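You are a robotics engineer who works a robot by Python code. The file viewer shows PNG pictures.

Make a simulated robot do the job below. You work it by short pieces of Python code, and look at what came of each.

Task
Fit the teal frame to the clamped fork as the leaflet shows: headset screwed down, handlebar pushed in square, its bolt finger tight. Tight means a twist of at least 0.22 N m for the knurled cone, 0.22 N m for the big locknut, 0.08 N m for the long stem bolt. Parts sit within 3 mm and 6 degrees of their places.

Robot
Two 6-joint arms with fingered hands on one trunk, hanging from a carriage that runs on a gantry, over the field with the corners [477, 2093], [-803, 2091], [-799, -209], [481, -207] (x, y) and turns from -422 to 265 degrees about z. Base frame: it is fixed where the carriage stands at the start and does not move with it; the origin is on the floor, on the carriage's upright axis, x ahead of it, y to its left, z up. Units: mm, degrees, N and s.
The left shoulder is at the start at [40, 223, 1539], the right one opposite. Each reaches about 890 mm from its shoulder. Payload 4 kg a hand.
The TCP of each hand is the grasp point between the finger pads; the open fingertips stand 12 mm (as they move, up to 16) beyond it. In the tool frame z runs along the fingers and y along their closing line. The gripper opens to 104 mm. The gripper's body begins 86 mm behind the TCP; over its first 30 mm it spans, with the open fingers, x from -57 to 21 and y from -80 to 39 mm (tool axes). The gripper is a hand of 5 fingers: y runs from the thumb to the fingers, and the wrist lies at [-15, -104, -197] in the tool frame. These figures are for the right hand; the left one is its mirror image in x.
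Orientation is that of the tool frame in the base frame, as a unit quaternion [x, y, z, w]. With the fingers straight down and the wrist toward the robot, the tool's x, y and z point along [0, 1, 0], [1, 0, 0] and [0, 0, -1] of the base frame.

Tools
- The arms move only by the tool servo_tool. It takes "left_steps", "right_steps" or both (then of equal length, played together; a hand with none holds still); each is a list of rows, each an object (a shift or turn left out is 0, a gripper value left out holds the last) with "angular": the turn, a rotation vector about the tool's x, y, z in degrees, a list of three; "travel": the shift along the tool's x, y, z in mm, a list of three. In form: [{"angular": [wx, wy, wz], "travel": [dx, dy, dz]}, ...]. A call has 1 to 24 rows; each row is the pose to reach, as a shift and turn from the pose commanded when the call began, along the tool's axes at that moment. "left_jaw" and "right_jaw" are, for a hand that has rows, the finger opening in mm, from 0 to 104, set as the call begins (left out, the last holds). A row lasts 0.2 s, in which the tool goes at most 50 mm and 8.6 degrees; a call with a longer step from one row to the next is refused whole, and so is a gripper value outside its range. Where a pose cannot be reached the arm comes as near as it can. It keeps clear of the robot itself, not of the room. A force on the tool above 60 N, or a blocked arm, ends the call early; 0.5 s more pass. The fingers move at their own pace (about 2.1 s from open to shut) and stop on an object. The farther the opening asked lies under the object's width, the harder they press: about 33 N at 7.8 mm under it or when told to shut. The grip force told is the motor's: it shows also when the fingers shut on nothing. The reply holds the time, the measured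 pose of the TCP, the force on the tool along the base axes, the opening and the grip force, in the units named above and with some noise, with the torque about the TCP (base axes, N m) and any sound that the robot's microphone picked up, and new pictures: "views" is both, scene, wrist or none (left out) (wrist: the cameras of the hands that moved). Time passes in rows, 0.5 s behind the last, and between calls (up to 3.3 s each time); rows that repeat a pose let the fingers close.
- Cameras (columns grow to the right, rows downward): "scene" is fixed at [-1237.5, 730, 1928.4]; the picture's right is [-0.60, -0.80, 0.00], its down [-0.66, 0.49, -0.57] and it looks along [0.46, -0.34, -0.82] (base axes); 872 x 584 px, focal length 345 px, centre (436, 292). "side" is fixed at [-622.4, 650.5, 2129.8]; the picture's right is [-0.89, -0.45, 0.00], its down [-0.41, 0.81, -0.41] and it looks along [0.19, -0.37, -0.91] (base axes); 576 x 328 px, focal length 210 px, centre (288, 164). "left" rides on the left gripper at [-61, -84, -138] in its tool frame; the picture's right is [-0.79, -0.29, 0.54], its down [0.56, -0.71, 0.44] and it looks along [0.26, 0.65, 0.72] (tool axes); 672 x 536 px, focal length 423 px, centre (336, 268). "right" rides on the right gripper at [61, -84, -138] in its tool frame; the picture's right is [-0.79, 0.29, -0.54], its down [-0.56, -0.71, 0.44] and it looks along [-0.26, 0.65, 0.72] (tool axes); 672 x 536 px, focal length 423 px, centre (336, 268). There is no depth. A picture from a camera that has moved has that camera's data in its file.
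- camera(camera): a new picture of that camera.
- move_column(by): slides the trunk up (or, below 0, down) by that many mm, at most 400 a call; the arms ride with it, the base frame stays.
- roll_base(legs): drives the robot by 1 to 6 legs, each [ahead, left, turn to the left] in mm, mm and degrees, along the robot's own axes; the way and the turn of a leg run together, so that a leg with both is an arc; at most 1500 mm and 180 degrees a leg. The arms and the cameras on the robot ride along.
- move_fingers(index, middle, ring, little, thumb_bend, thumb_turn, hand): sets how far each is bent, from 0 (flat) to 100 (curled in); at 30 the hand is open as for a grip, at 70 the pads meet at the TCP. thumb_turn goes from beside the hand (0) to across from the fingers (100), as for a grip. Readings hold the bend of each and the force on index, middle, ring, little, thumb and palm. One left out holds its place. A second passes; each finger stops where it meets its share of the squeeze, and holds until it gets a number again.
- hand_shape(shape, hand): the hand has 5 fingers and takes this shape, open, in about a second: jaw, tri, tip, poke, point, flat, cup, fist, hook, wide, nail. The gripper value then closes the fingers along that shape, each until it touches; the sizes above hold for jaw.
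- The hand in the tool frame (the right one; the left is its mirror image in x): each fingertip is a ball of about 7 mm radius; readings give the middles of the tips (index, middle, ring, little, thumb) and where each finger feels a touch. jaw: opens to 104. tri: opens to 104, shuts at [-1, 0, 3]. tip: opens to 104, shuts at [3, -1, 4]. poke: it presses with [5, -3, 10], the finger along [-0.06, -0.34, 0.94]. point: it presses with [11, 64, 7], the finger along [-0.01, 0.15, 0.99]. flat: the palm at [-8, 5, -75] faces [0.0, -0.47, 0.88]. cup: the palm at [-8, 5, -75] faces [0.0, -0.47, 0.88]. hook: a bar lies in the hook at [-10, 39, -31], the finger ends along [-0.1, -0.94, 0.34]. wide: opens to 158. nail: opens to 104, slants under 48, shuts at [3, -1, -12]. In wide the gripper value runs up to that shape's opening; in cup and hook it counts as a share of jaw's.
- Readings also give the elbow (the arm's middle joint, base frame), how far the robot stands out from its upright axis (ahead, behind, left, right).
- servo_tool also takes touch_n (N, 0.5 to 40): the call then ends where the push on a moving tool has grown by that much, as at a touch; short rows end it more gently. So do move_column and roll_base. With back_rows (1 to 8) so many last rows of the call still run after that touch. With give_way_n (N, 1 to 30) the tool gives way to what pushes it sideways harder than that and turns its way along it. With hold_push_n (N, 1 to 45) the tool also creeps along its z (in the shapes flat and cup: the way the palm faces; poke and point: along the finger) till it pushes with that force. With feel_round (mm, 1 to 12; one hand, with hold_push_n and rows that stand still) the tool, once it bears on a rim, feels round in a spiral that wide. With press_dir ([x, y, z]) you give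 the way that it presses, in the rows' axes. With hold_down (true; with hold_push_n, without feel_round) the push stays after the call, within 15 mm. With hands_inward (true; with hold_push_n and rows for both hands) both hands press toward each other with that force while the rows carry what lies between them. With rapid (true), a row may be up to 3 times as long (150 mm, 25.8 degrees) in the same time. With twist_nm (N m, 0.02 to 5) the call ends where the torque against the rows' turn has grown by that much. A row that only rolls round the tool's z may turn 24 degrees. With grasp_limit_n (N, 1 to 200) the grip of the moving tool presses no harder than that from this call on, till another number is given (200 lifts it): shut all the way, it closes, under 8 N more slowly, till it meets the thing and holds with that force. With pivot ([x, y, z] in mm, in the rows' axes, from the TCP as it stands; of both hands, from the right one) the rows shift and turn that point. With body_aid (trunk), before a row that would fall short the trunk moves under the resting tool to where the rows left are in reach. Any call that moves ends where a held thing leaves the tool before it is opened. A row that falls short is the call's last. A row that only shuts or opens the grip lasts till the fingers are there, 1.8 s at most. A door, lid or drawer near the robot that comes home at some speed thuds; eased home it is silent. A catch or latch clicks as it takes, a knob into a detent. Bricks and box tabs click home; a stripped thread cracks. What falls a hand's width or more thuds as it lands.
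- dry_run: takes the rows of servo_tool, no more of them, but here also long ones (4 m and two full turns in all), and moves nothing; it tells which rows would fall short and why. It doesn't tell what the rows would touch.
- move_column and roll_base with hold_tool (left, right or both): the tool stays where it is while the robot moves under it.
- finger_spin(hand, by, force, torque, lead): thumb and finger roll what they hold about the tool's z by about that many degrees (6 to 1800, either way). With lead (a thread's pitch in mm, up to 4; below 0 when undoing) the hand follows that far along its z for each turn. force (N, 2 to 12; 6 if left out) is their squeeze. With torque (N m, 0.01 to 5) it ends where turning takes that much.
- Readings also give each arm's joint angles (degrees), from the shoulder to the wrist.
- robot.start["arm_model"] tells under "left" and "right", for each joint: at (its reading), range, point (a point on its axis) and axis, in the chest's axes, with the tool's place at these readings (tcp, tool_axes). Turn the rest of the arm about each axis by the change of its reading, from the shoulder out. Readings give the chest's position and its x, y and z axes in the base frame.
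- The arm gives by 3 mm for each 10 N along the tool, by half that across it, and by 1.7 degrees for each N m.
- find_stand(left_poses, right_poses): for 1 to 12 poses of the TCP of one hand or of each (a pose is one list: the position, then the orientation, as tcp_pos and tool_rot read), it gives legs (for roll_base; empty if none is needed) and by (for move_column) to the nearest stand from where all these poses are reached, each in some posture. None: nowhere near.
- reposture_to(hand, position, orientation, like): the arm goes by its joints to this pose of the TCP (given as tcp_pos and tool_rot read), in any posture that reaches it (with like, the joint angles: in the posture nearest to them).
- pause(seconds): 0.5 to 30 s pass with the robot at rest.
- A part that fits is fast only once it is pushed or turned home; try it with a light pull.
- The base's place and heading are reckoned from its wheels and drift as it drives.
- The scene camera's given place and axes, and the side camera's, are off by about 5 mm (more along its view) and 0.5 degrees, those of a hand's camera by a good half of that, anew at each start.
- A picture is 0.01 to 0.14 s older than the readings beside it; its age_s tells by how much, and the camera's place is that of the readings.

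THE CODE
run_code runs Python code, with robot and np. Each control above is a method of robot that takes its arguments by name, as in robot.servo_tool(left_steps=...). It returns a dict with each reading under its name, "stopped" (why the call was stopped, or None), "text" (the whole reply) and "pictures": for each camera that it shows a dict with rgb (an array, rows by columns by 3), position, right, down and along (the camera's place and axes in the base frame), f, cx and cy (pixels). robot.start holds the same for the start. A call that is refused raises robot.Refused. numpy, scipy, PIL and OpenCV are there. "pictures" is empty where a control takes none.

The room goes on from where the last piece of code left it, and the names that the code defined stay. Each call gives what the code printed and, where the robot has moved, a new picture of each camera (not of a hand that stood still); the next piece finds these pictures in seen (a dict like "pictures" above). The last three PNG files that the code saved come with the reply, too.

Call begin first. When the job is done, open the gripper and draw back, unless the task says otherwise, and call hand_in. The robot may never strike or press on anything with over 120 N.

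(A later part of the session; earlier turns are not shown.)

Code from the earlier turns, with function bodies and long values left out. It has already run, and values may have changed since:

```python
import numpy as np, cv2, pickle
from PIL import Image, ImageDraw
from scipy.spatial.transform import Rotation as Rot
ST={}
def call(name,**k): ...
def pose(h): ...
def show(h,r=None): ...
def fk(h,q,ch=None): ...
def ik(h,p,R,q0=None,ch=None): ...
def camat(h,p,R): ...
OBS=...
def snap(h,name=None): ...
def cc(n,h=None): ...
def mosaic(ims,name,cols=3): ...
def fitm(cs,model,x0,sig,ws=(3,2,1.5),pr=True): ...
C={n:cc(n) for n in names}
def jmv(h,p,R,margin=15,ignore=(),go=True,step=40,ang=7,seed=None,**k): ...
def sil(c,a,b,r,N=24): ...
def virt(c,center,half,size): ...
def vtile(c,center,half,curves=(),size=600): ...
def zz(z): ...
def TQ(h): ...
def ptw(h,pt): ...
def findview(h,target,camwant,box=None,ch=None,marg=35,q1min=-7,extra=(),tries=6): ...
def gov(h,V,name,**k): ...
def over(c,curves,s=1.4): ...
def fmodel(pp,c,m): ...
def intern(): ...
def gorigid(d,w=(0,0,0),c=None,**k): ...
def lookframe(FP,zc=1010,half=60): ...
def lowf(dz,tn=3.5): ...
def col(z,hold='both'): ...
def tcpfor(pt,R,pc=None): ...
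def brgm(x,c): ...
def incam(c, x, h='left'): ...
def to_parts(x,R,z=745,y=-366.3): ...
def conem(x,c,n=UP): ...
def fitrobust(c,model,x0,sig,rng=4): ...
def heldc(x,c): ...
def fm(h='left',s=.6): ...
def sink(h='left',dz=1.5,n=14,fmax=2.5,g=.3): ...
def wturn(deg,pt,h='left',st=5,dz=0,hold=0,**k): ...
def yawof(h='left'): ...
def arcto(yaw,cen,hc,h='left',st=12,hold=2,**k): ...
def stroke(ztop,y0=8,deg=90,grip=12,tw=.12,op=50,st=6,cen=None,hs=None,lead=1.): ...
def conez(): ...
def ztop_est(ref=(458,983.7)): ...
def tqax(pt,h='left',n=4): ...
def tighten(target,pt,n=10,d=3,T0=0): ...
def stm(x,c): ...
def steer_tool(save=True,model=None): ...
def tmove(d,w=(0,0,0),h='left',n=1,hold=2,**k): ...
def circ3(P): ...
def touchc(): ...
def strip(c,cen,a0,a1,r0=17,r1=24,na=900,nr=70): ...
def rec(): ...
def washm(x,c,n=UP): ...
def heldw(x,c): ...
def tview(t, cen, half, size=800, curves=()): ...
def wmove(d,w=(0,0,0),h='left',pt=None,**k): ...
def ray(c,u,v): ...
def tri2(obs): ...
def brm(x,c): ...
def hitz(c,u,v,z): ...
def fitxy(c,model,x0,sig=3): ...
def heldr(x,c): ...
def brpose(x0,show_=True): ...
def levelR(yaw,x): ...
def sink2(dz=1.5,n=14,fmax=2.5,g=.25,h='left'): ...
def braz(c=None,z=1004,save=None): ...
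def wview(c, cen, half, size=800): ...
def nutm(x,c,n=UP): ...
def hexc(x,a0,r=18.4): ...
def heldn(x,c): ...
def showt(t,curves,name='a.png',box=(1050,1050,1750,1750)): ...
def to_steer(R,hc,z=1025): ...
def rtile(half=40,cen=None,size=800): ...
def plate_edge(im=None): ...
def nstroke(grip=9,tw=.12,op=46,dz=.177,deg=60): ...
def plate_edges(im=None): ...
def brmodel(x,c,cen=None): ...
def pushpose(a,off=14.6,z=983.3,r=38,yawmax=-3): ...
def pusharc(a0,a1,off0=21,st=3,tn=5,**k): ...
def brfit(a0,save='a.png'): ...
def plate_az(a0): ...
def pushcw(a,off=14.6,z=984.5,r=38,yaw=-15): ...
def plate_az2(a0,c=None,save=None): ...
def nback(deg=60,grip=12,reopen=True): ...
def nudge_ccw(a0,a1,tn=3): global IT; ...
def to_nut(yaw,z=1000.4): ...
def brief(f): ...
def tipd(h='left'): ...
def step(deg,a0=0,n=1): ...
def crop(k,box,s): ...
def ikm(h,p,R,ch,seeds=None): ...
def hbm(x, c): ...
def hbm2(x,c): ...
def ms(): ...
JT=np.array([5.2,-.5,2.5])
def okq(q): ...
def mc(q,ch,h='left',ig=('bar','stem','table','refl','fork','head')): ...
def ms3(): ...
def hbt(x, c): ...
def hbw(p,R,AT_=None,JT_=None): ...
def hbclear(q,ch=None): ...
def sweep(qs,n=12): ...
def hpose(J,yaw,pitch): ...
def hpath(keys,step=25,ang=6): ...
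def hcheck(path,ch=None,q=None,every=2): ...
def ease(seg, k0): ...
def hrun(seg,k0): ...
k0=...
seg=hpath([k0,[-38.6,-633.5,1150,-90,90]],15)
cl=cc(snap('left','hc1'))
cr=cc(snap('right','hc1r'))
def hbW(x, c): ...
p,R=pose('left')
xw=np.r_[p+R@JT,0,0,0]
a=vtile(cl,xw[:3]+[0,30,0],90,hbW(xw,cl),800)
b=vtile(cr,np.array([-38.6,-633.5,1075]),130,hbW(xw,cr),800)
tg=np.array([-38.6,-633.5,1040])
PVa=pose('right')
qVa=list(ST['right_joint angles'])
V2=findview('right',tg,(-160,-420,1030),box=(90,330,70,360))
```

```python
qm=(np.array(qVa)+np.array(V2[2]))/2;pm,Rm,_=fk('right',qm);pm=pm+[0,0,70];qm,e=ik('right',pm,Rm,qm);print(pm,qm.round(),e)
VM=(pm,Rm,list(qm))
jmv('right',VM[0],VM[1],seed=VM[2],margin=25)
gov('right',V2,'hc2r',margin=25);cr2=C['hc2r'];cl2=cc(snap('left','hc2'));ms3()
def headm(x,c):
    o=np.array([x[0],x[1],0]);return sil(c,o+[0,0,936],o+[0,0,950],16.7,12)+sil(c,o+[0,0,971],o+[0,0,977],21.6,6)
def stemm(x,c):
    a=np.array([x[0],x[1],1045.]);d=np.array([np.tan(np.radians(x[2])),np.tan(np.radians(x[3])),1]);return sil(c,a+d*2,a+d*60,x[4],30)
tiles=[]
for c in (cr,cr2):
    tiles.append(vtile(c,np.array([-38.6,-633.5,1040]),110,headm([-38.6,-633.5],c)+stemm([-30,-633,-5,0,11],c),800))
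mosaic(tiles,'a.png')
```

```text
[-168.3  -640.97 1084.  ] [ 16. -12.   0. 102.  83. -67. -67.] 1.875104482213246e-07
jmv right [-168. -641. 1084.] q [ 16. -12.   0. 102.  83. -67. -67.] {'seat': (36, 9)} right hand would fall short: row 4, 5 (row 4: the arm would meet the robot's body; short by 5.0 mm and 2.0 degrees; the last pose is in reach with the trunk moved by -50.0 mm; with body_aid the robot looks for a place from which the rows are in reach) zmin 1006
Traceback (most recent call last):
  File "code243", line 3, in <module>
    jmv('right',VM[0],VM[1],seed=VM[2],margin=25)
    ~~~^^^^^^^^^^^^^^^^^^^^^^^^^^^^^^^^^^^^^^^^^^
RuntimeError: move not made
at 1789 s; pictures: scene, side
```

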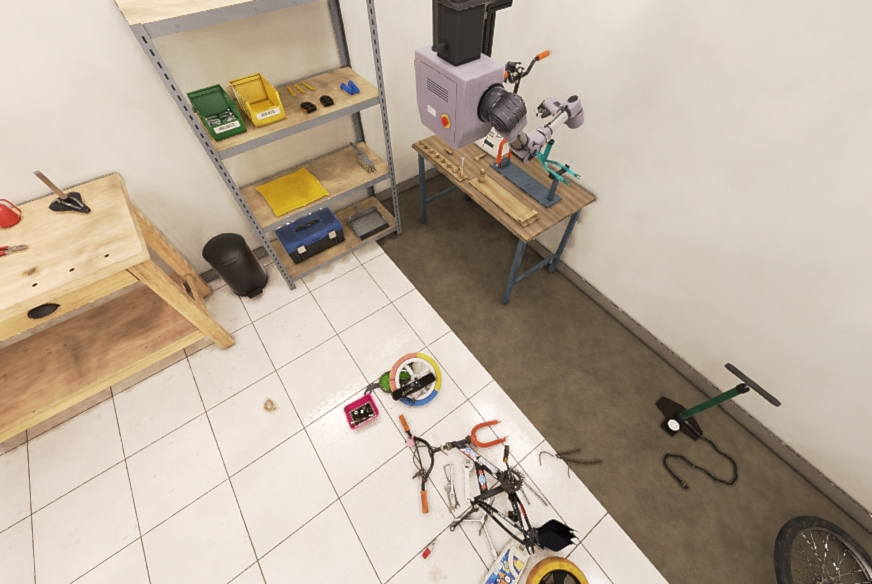

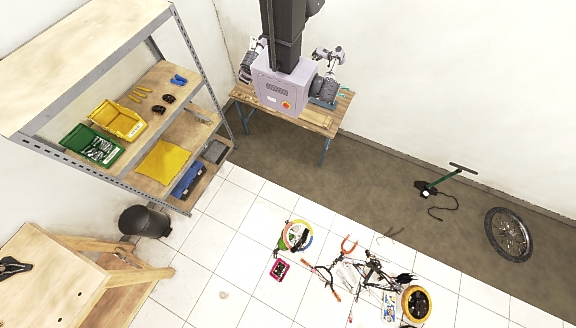

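```python
pm=pm+[-30,0,10];qm,e=ik('right',pm,Rm,qm);print(pm,qm.round(),e)
VM=(pm,Rm,list(qm))
jmv('right',VM[0],VM[1],seed=VM[2],margin=25)
gov('right',V2,'hc2r',margin=25);cr2=C['hc2r'];cl2=cc(snap('left','hc2'));ms3()
def headm(x,c):
    o=np.array([x[0],x[1],0]);return sil(c,o+[0,0,936],o+[0,0,950],16.7,12)+sil(c,o+[0,0,971],o+[0,0,977],21.6,6)
def stemm(x,c):
    a=np.array([x[0],x[1],1045.]);d=np.array([np.tan(np.radians(x[2])),np.tan(np.radians(x[3])),1]);return sil(c,a+d*2,a+d*60,x[4],30)
tiles=[]
for c in (cr,cr2):
    tiles.append(vtile(c,np.array([-38.6,-633.5,1040]),110,headm([-38.6,-633.5],c)+stemm([-30,-633,-5,0,11],c),800))
mosaic(tiles,'a.png')
```

```text
[-198.3  -640.97 1094.  ] [ 16.  -7.   0. 104.  87. -66. -64.] 3.6384064651137885e-07
[12.8, 16.5, 0.0, 0.0, 31.5, 0.0] gap 27.0 tips [[-7.1, 19.7, 2.9], [9.6, 19.3, 3.4], [-1.1, -21.3, 3.2]] touch [[-5.0, 21.2, 4.6], [7.2, 17.1, 1.8], [0.1, -17.6, 1.2]] [0.18, 0.05, -5.24]
at 1793 s; pictures: scene, right, side, a.png
```

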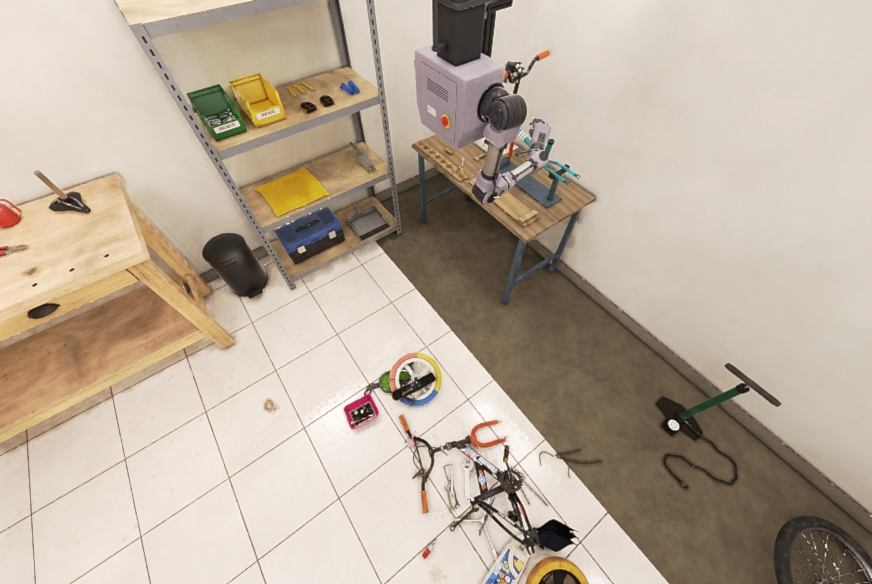

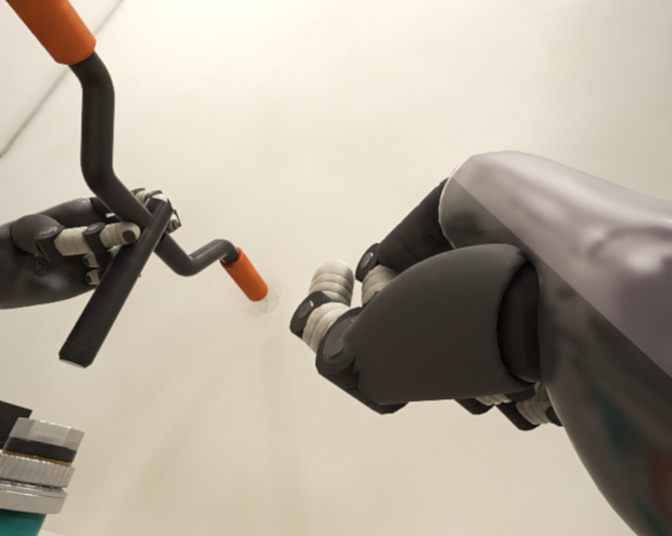

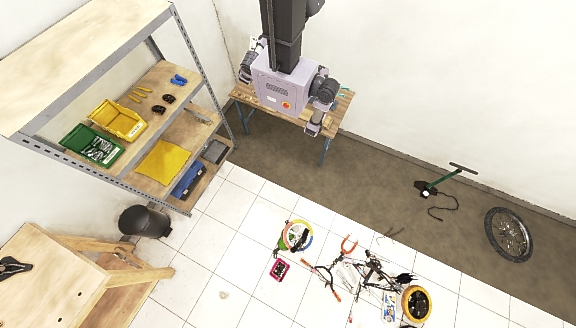

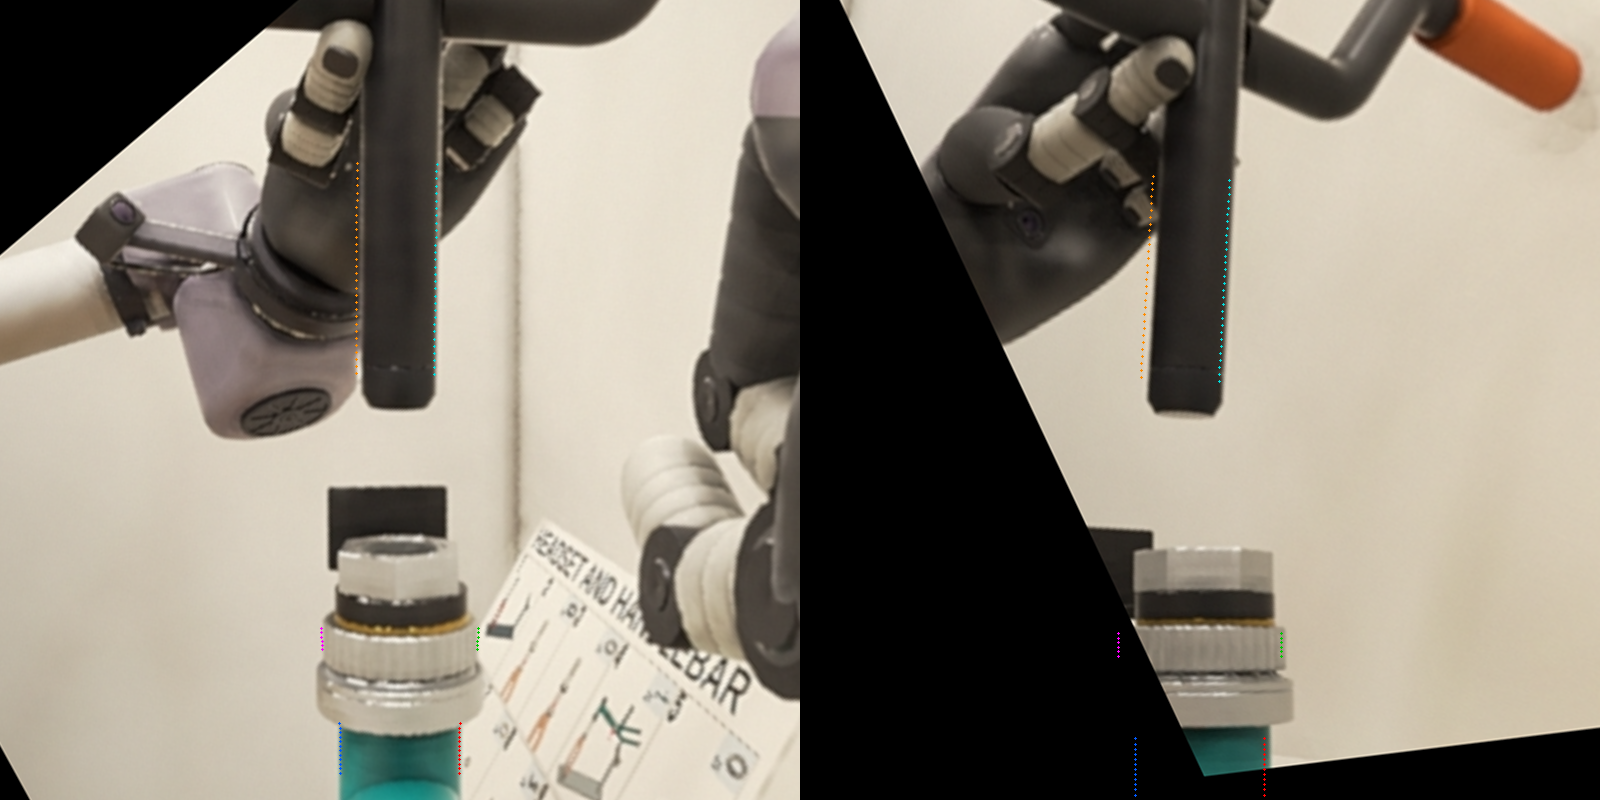

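```python
def nutoff(c,pr=False):
    # lateral offset of the nut's silhouette centre in this view (mm, along picture right)
    im=vtile(c,zz(994),30,(),600);g=np.array(im).astype(float).mean(2)
    return im
def shiftcam(c,dr):
    v=virt(c,zz(994),30,600);c=dict(c);c['position']=c['position']-np.array(v['right'])*dr;c.pop('_g',None);return c
xs=fitm([cr,cr2],stemm,np.array([-31,-634,-5,0,10.3]),[5,5,5,5,1],(4,3,2))
def grips(x,c):
    A=Rot.from_rotvec(x[3:6],degrees=True).as_matrix();J=np.array(x[:3]);eb=A@[0,-1,0];es=A@[0,0,1]
    o=sil(c,J-es*48,J-es*104,x[6],24)+sil(c,J+eb*128+es*x[7],J+eb*190+es*x[7],x[8],16)
    if c is cr2: o+=sil(c,J-eb*125+es*x[7],J-eb*145+es*x[7],x[8],10)+sil(c,J-eb*30,J-eb*50,9.3,8)
    return o+sil(c,J+eb*25,J+eb*50,9.3,10)
xw=np.array([-40.5,-634.5,1148,0,-5,0,10.4,48,15.5])
mosaic([vtile(c,np.array([-38.6,-633.5,1130]),220,grips(xw,c),800) for c in(cr,cr2)],'a.png')
mosaic([nutoff(c) for c in(cr,cr2)],'b.png')
```

```text
fit [ -31.75 -633.56   -3.77   -0.99   10.38] res 0.04 125
at 1793 s; pictures: a.png, b.png
```

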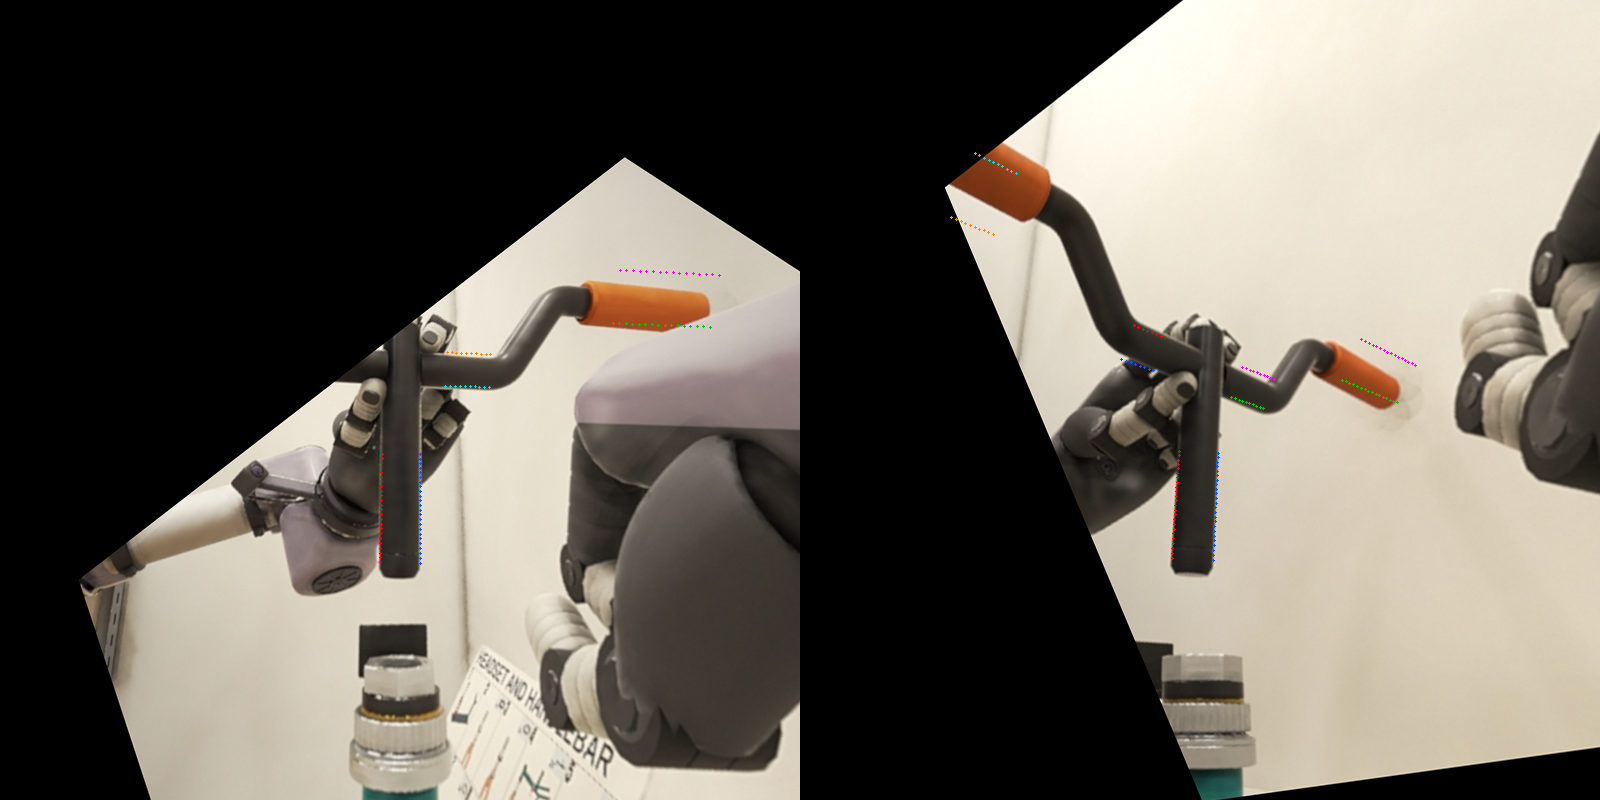

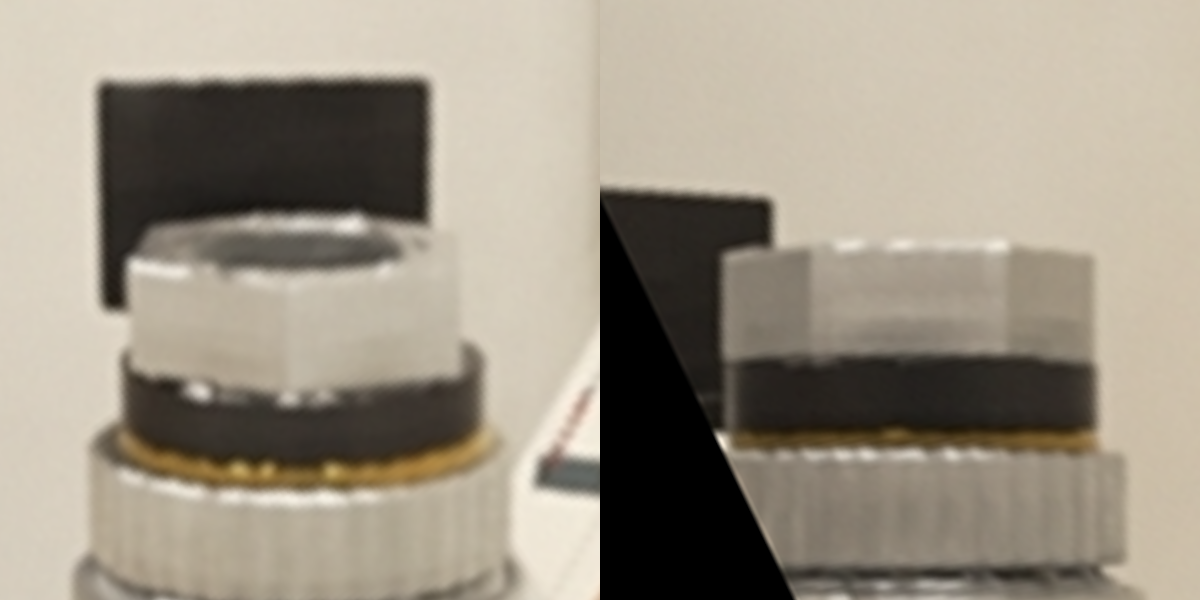

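```python
xw=np.array([-38.8,-635.3,1148,1,-3.8,7,10.4,48,15])
xw=fitm([cr,cr2],grips,xw,[3,3,3,2,2,5,.5,2,1],(8,5,3,2))
mosaic([vtile(c,np.array([-38.6,-633.5,1130]),220,grips(xw,c),800) for c in(cr,cr2)],'a.png')
```

```text
fit [ -38.97 -634.54 1148.46    0.19   -4.11    6.23   10.34   50.79   13.63] res 0.22 239
at 1793 s; pictures: a.png
```

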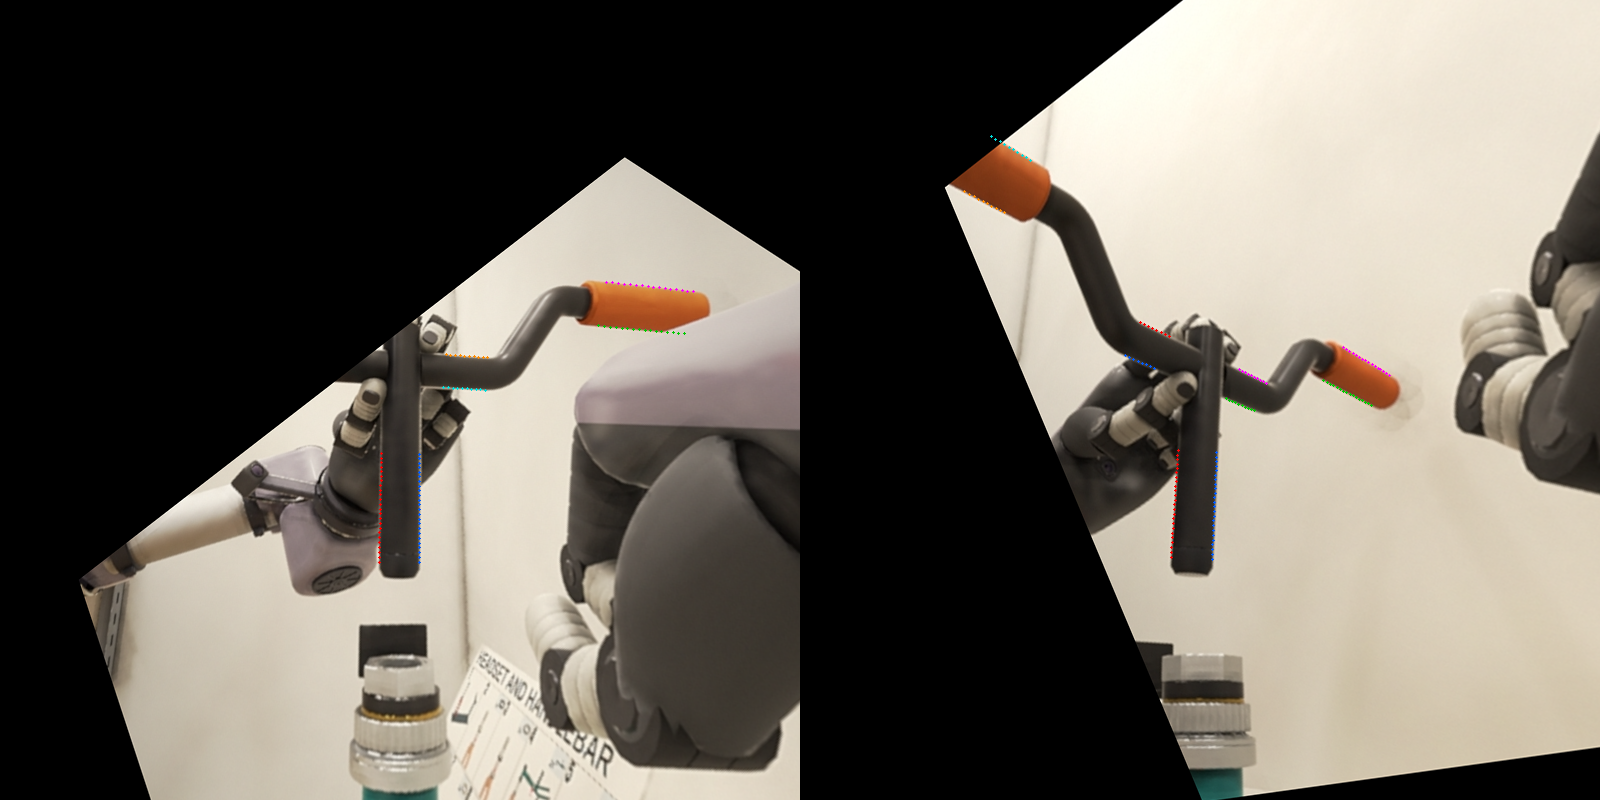

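```python
wmove([-1.9,1.8,-10],w=(-.6,3.95,-6.2),pt=JT,n=6,hold=1)
wmove([0,0,-18],n=5,hold=2,touch_n=2);show('left');print(ST['left_joint angles'])
call('pause',seconds=.5)
cr2=cc(snap('right','hc3r2'))
def go1(): jmv('right',VM[0],VM[1],seed=VM[2],margin=25);jmv('right',PVa[0]+[-4,0,0],PVa[1],seed=qVa,margin=25);call('pause',seconds=.5)
def go2(): jmv('right',VM[0],VM[1],seed=VM[2],margin=25);jmv('right',V2[0],V2[1],seed=V2[2],margin=25);call('pause',seconds=.5)
go1();cr=cc(snap('right','hc3r1'))
def stemm(x,c,z0=1016):
    a=np.array([x[0],x[1],z0]);d=np.array([np.tan(np.radians(x[2])),np.tan(np.radians(x[3])),1]);return sil(c,a+d*2,a+d*60,x[4],30)
xs=fitm([cr,cr2],stemm,np.array([-40.5,-633,0,0,10.35]),[5,5,5,5,.3],(4,3,2))
xw=fitm([cr,cr2],grips,np.array([-40.5,-633,1120,0,0,0,10.35,50.8,13.6]),[3,3,3,2,2,5,.2,.5,.3],(6,4,3,2))
mosaic([vtile(c,zz(1005),30,stemm(xs,c),800) for c in(cr,cr2)],'a.png')
```

```text
left p [ -37.  -627.8 1124.8] F [-0.1 -0.1 -5.3] T [0.   0.04 0.  ] gap 26.1 grip 26.0 ff [13.4, 16.2, 0.0, 0.0, 31.4, 0.0] stop None
[23.7, 25.7, 0.0, 75.0, 147.1, -76.8, -48.4]
fit [ -40.62 -632.04   -0.51   -0.43   10.3 ] res 0.24 125
fit [ -41.07 -632.23 1120.18   -0.08   -0.32   -0.58   10.33   50.93   13.54] res 0.21 216
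at 1801 s; pictures: scene, right, left, side, a.png
```

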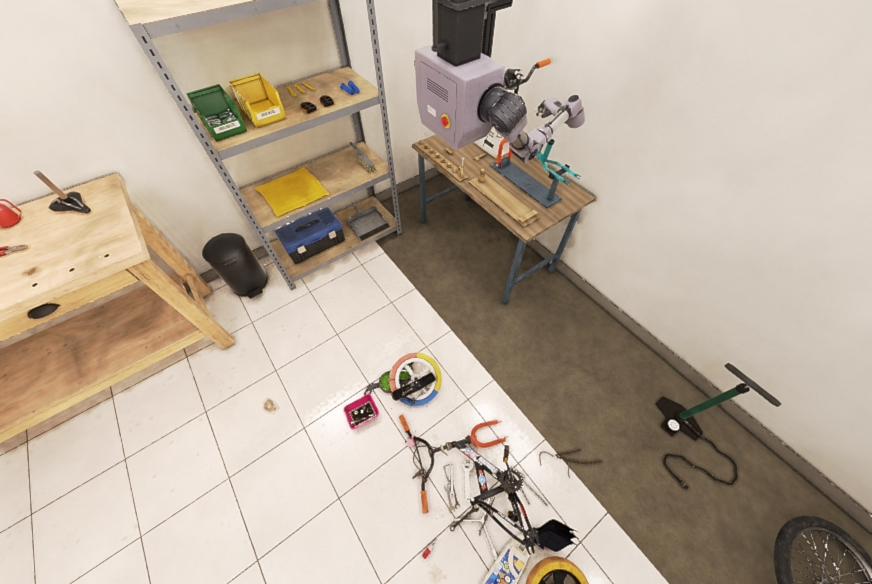

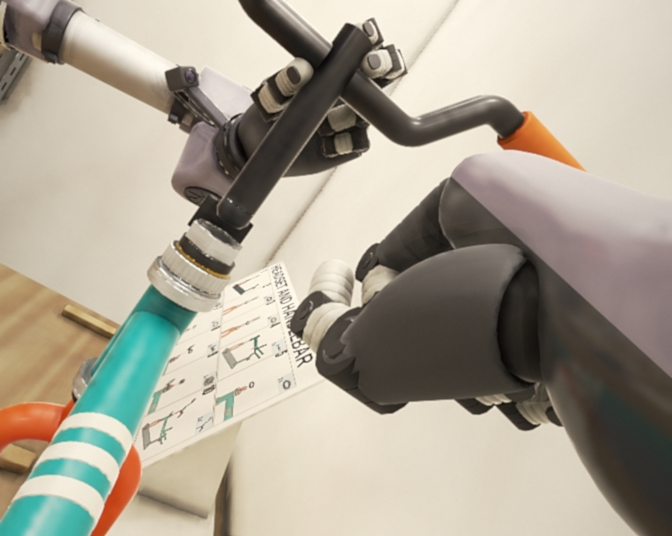

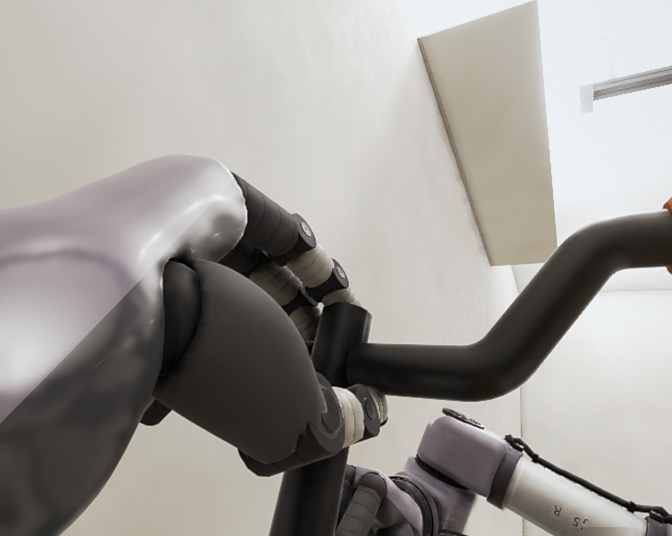

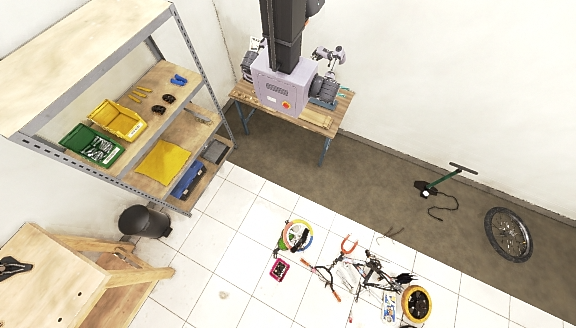

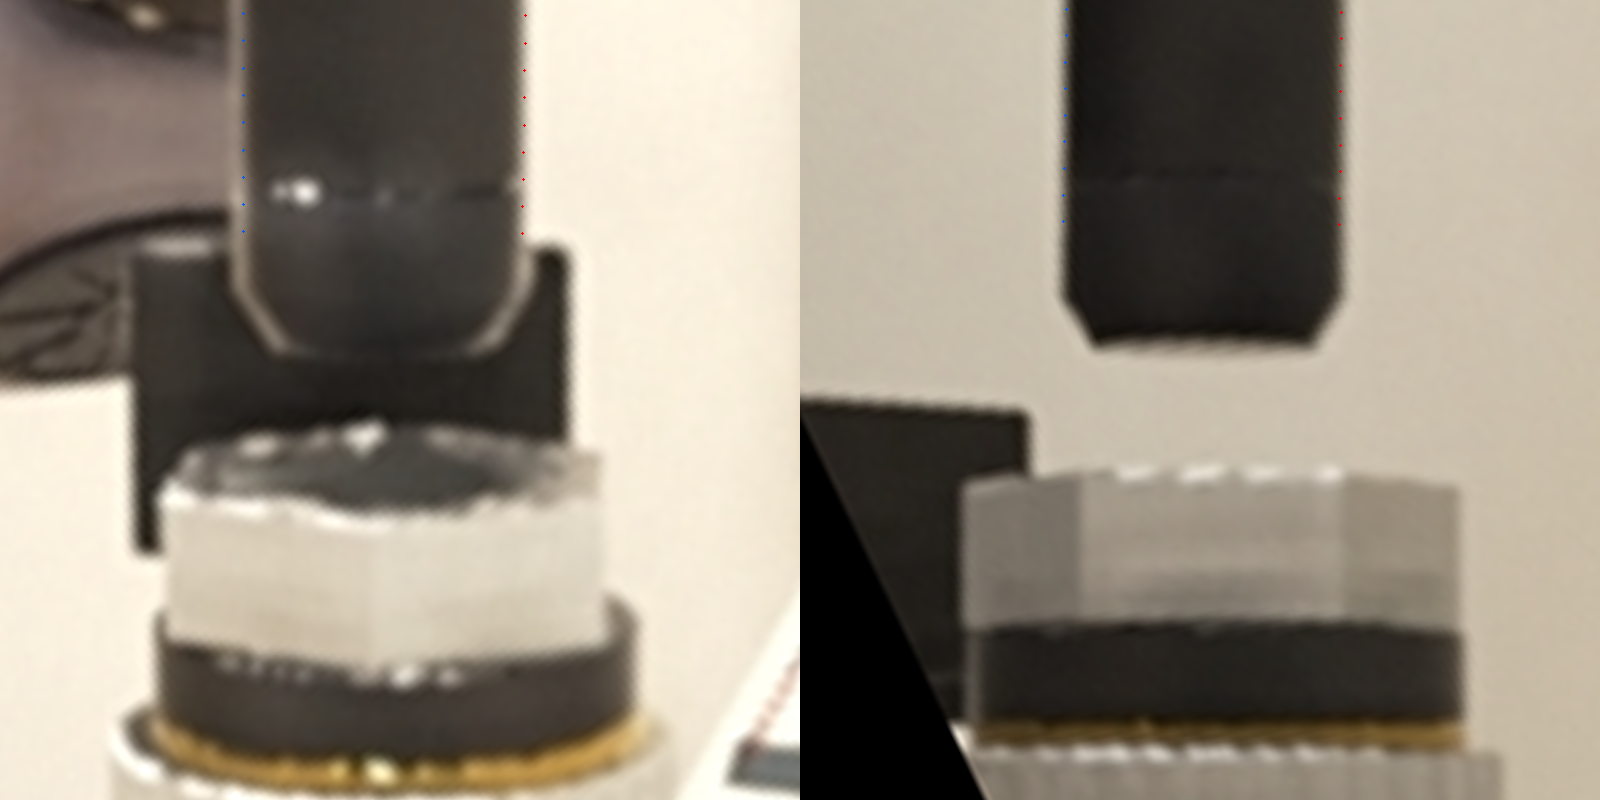

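```python
wmove([-.7,-.4,-5],n=2,hold=2)
def hsink(dz,n,fstop=-1.5,g=.3):
    f=fm()
    for i in range(n):
        d=np.clip(f[:2]*g,-.6,.6)*(np.abs(f[:2])>.5)
        r=wmove([d[0],d[1],-dz],hold=4);f=np.array(ST['left_mean force']);print(f,ptw('left',JT).round(1),TQ('left'),ST['left_finger forces'],r.get('heard',''),r['stopped'] or '')
        if f[2]>fstop or r['stopped']:break
    return f
hsink(2,10)
c=cc(snap('right'));vtile(c,zz(1050),90,(),900).save('a.png')
```

```text
[ 0.01 -0.11 -4.82] [ -42.3 -632.  1113.4] [0.04 0.   0.03] [13.8, 16.4, 0.0, 0.0, 31.9, 0.1]  
[-0.05  0.01 -5.43] [ -41.7 -634.1 1111.9] [ 0.05  0.   -0.04] [14.3, 16.7, 0.1, 0.0, 32.0, 0.0]  
[ 0.03  0.14 -5.25] [ -40.8 -632.5 1110. ] [ 0.03  0.   -0.02] [14.1, 16.4, 0.1, 0.1, 31.8, 0.1]  
[-0.01  0.1  -4.98] [ -40.8 -632.1 1109.1] [0.05 0.01 0.03] [14.3, 16.5, 0.1, 0.0, 32.0, 0.0]  
[-0.71  0.18 -5.07] [ -41.7 -632.4 1104.4] [0.06 0.02 0.  ] [14.7, 17.2, 0.1, 0.1, 32.3, 0.1]  
[-0.58 -0.21 -5.28] [ -42.9 -632.1 1104.7] [ 0.01 -0.01  0.  ] [14.9, 16.5, 0.0, 0.1, 32.1, 0.1]  
[-0.33 -0.02 -4.89] [ -42.4 -631.1 1102.4] [0. 0. 0.] [15.1, 16.1, 0.0, 0.0, 31.6, 0.0]  
[-0.28  0.19 -4.95] [ -41.9 -633.3 1100. ] [ 0.02 -0.04 -0.02] [14.7, 16.3, 0.0, 0.0, 31.8, 0.0]  
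[-0.22 -0.01 -5.09] [ -42.3 -632.1 1098.9] [ 0.04 -0.01  0.04] [15.0, 16.5, 0.1, 0.0, 31.9, 0.0]  
[-0.34  0.13 -5.23] [ -41.9 -632.6 1097.6] [ 0.08  0.03 -0.04] [15.5, 16.2, 0.0, 0.1, 31.9, 0.0]
at 1818 s; pictures: scene, left, side, a.png
```

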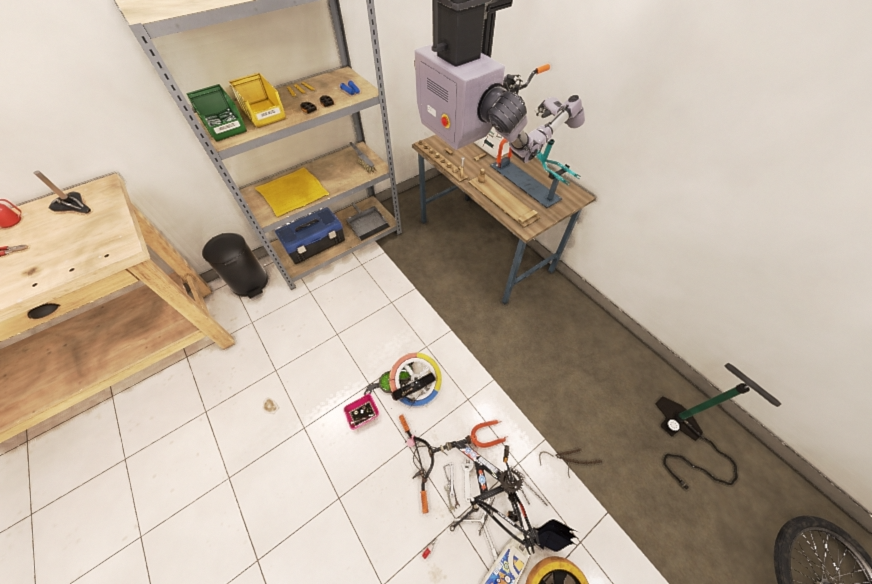

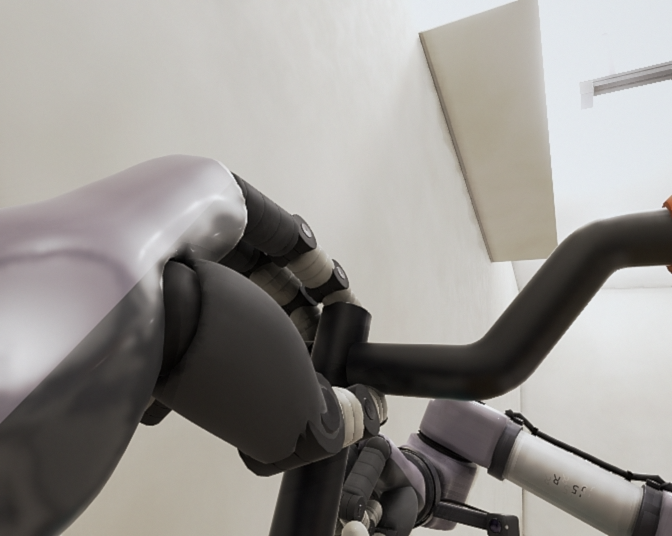

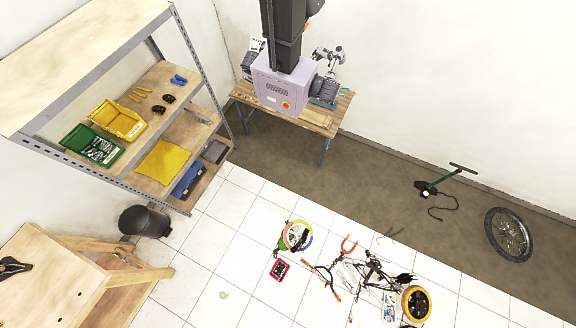

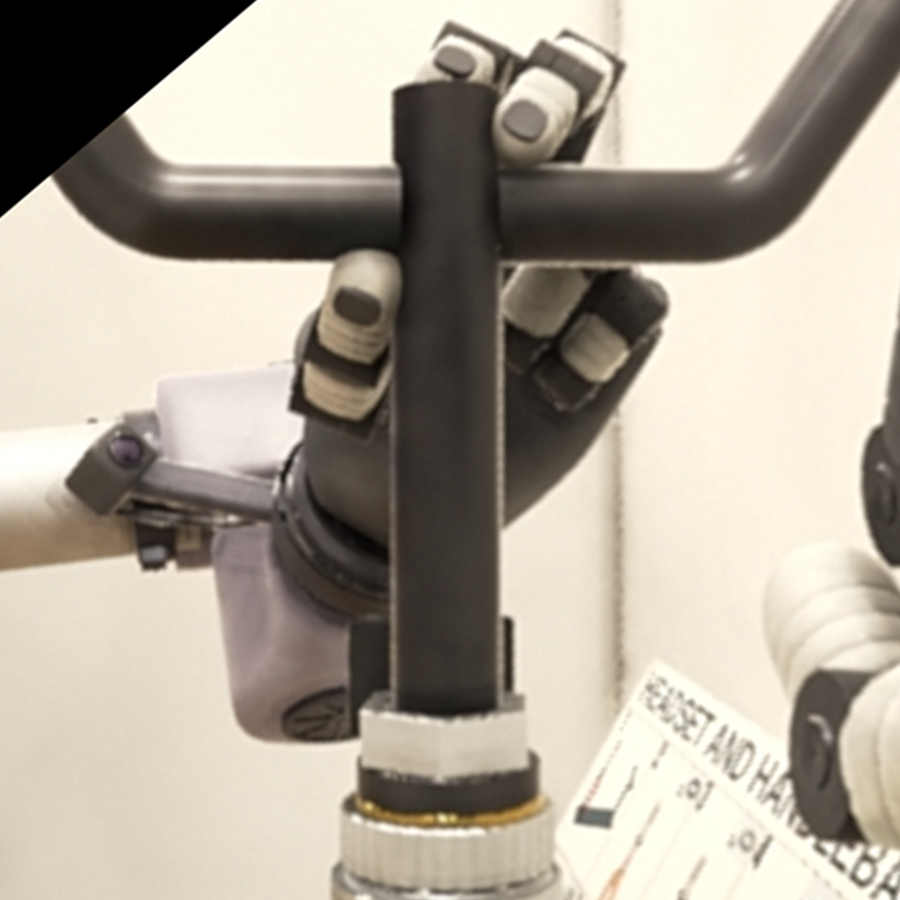

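```python
hsink(3,12,fstop=-1)
c=cc(snap('right'));vtile(c,zz(1040),90,(),900).save('a.png')
```

```text
[-0.05  0.67 -5.07] [ -42.1 -632.8 1092. ] [ 0.06 -0.02  0.02] [15.0, 16.3, 0.0, 0.0, 32.5, 0.0]  
[-0.12  0.57 -4.77] [ -41.7 -631.7 1089.5] [ 0.05  0.02 -0.02] [15.1, 17.3, 0.0, 0.1, 32.6, 0.1]  
[-0.08  0.08 -3.1 ] [ -42.8 -632.6 1087.6] [0.04 0.03 0.03] [16.2, 17.6, 0.1, 0.1, 31.8, 0.1]  
[ 0.49 -0.33 -4.24] [ -42.5 -632.  1085.2] [ 0.08  0.06 -0.02] [15.4, 17.8, 0.0, 0.0, 33.0, 0.0]  
[ 0.36 -0.21 -4.11] [ -41.9 -630.6 1081.6] [ 0.05  0.06 -0.02] [16.0, 18.5, 0.1, 0.0, 33.5, 0.0]  
[ 0.9  -0.1  -3.95] [ -40.8 -631.2 1079.6] [0.11 0.1  0.02] [17.1, 19.2, 0.0, 0.0, 33.8, 0.0]  
[ 0.94 -0.27 -3.77] [ -41.1 -631.7 1075.1] [0.05 0.18 0.02] [18.9, 19.2, 0.1, 0.0, 33.6, 0.0]  
[ 1.04 -0.75 -4.09] [ -42.2 -631.4 1072.4] [ 0.01  0.17 -0.01] [20.9, 20.0, 0.1, 0.0, 32.9, 0.0]  
[ 0.74 -0.78 -4.03] [ -40.5 -632.7 1069.1] [ 0.03  0.18 -0.01] [20.7, 19.4, 0.0, 0.0, 31.6, 0.0]  
[-0.36 -0.32 -2.94] [ -41.6 -633.1 1066. ] [0.02 0.12 0.02] [20.0, 19.0, 0.1, 0.1, 32.6, 0.0]  
[-0.63 -0.29 -3.37] [ -41.  -631.4 1063.2] [ 0.05  0.18 -0.01] [19.9, 19.4, 0.0, 0.1, 32.5, 0.1]  
[ 0.31 -0.3  -1.53] [ -41.7 -632.4 1061.1] [ 0.04  0.16 -0.03] [20.7, 19.7, 0.0, 0.1, 30.6, 0.0]
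at 1836 s; pictures: scene, left, side, a.png
```

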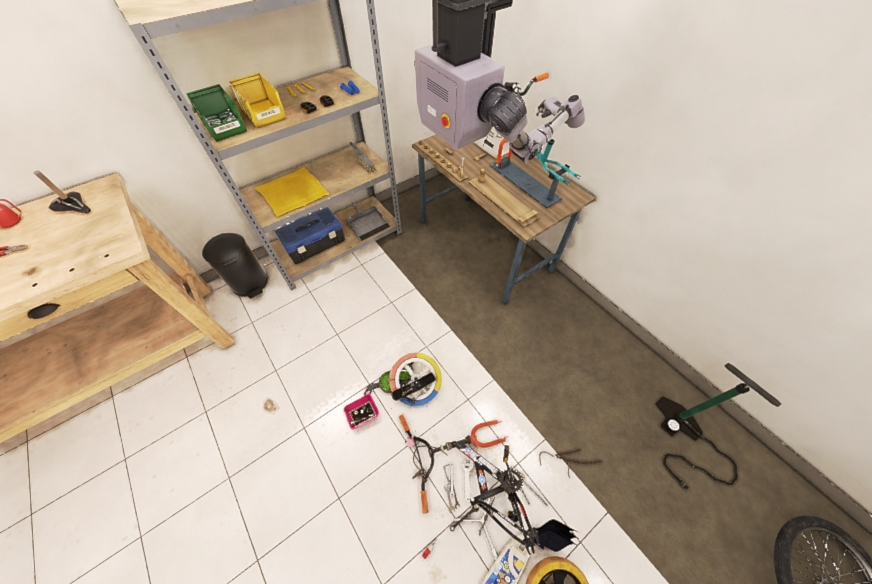

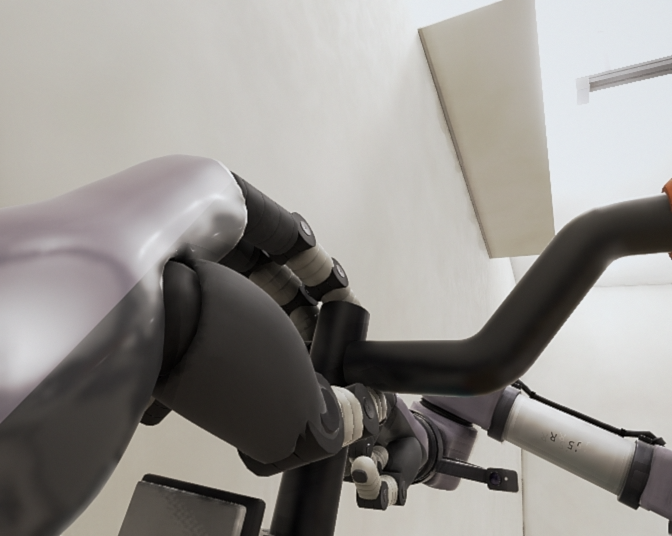

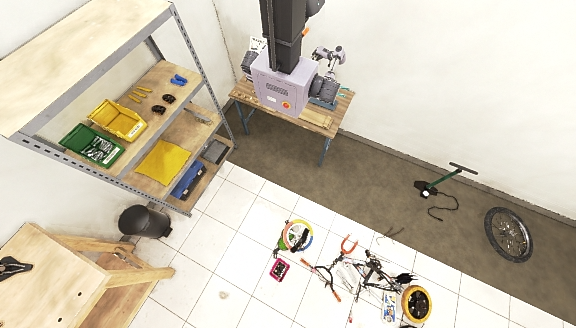

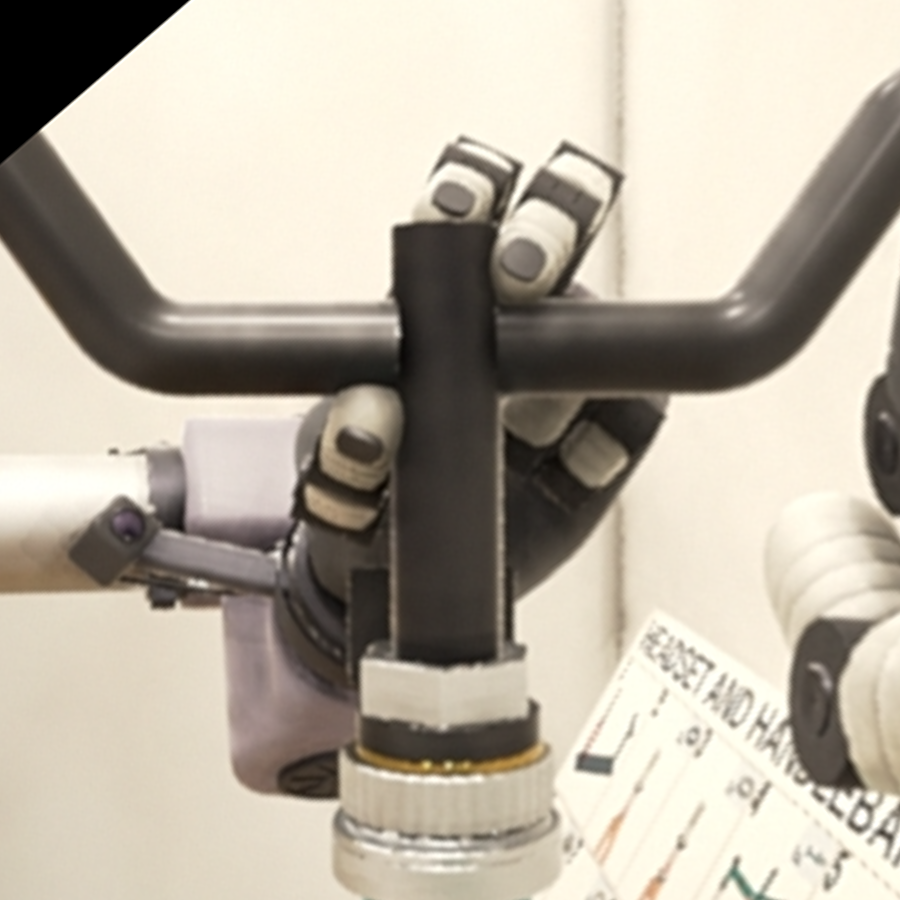

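```python
wmove([0,0,0],w=(.3,1.3,0),pt=JT,n=2,hold=3);print(tqax(JT,n=3))
hsink(2,6,fstop=2)
c=cc(snap('right'));vtile(c,zz(1030),70,(),900).save('a.png')
```

```text
(array([-0.05,  0.16,  0.  ]), array([ 0.38, -1.49, -5.52]))
[ 1.   -0.28 -4.03] [ -41.8 -632.8 1058.2] [-0.07  0.13 -0.01] [22.0, 18.7, 0.0, 0.0, 30.9, 0.0]  
[ 0.27 -0.99 -3.25] [ -42.4 -633.1 1057. ] [-0.11  0.12 -0.01] [22.1, 18.8, 0.1, 0.0, 31.0, 0.0]  
[-1.15 -0.36 -4.42] [ -41.8 -633.5 1053.5] [ 0.06  0.22 -0.01] [20.7, 15.3, 0.0, 0.1, 36.9, 0.0]  
[-2.14  0.56 -4.73] [ -41.5 -634.  1053.5] [-0.02  0.24  0.01] [27.8, 16.6, 0.0, 0.0, 33.1, 0.0] snap 
[-2.28  0.   -1.23] [ -42.  -631.9 1051.6] [-0.01  0.36 -0.01] [30.0, 19.7, 0.1, 0.1, 39.4, 0.0]  
[-6.74  0.21 -2.33] [ -49.2 -631.2 1051.7] [-0.01  0.12 -0.02] [19.8, 14.9, 0.0, 0.0, 32.4, 0.0] pop
at 1849 s; pictures: scene, left, side, a.png
```

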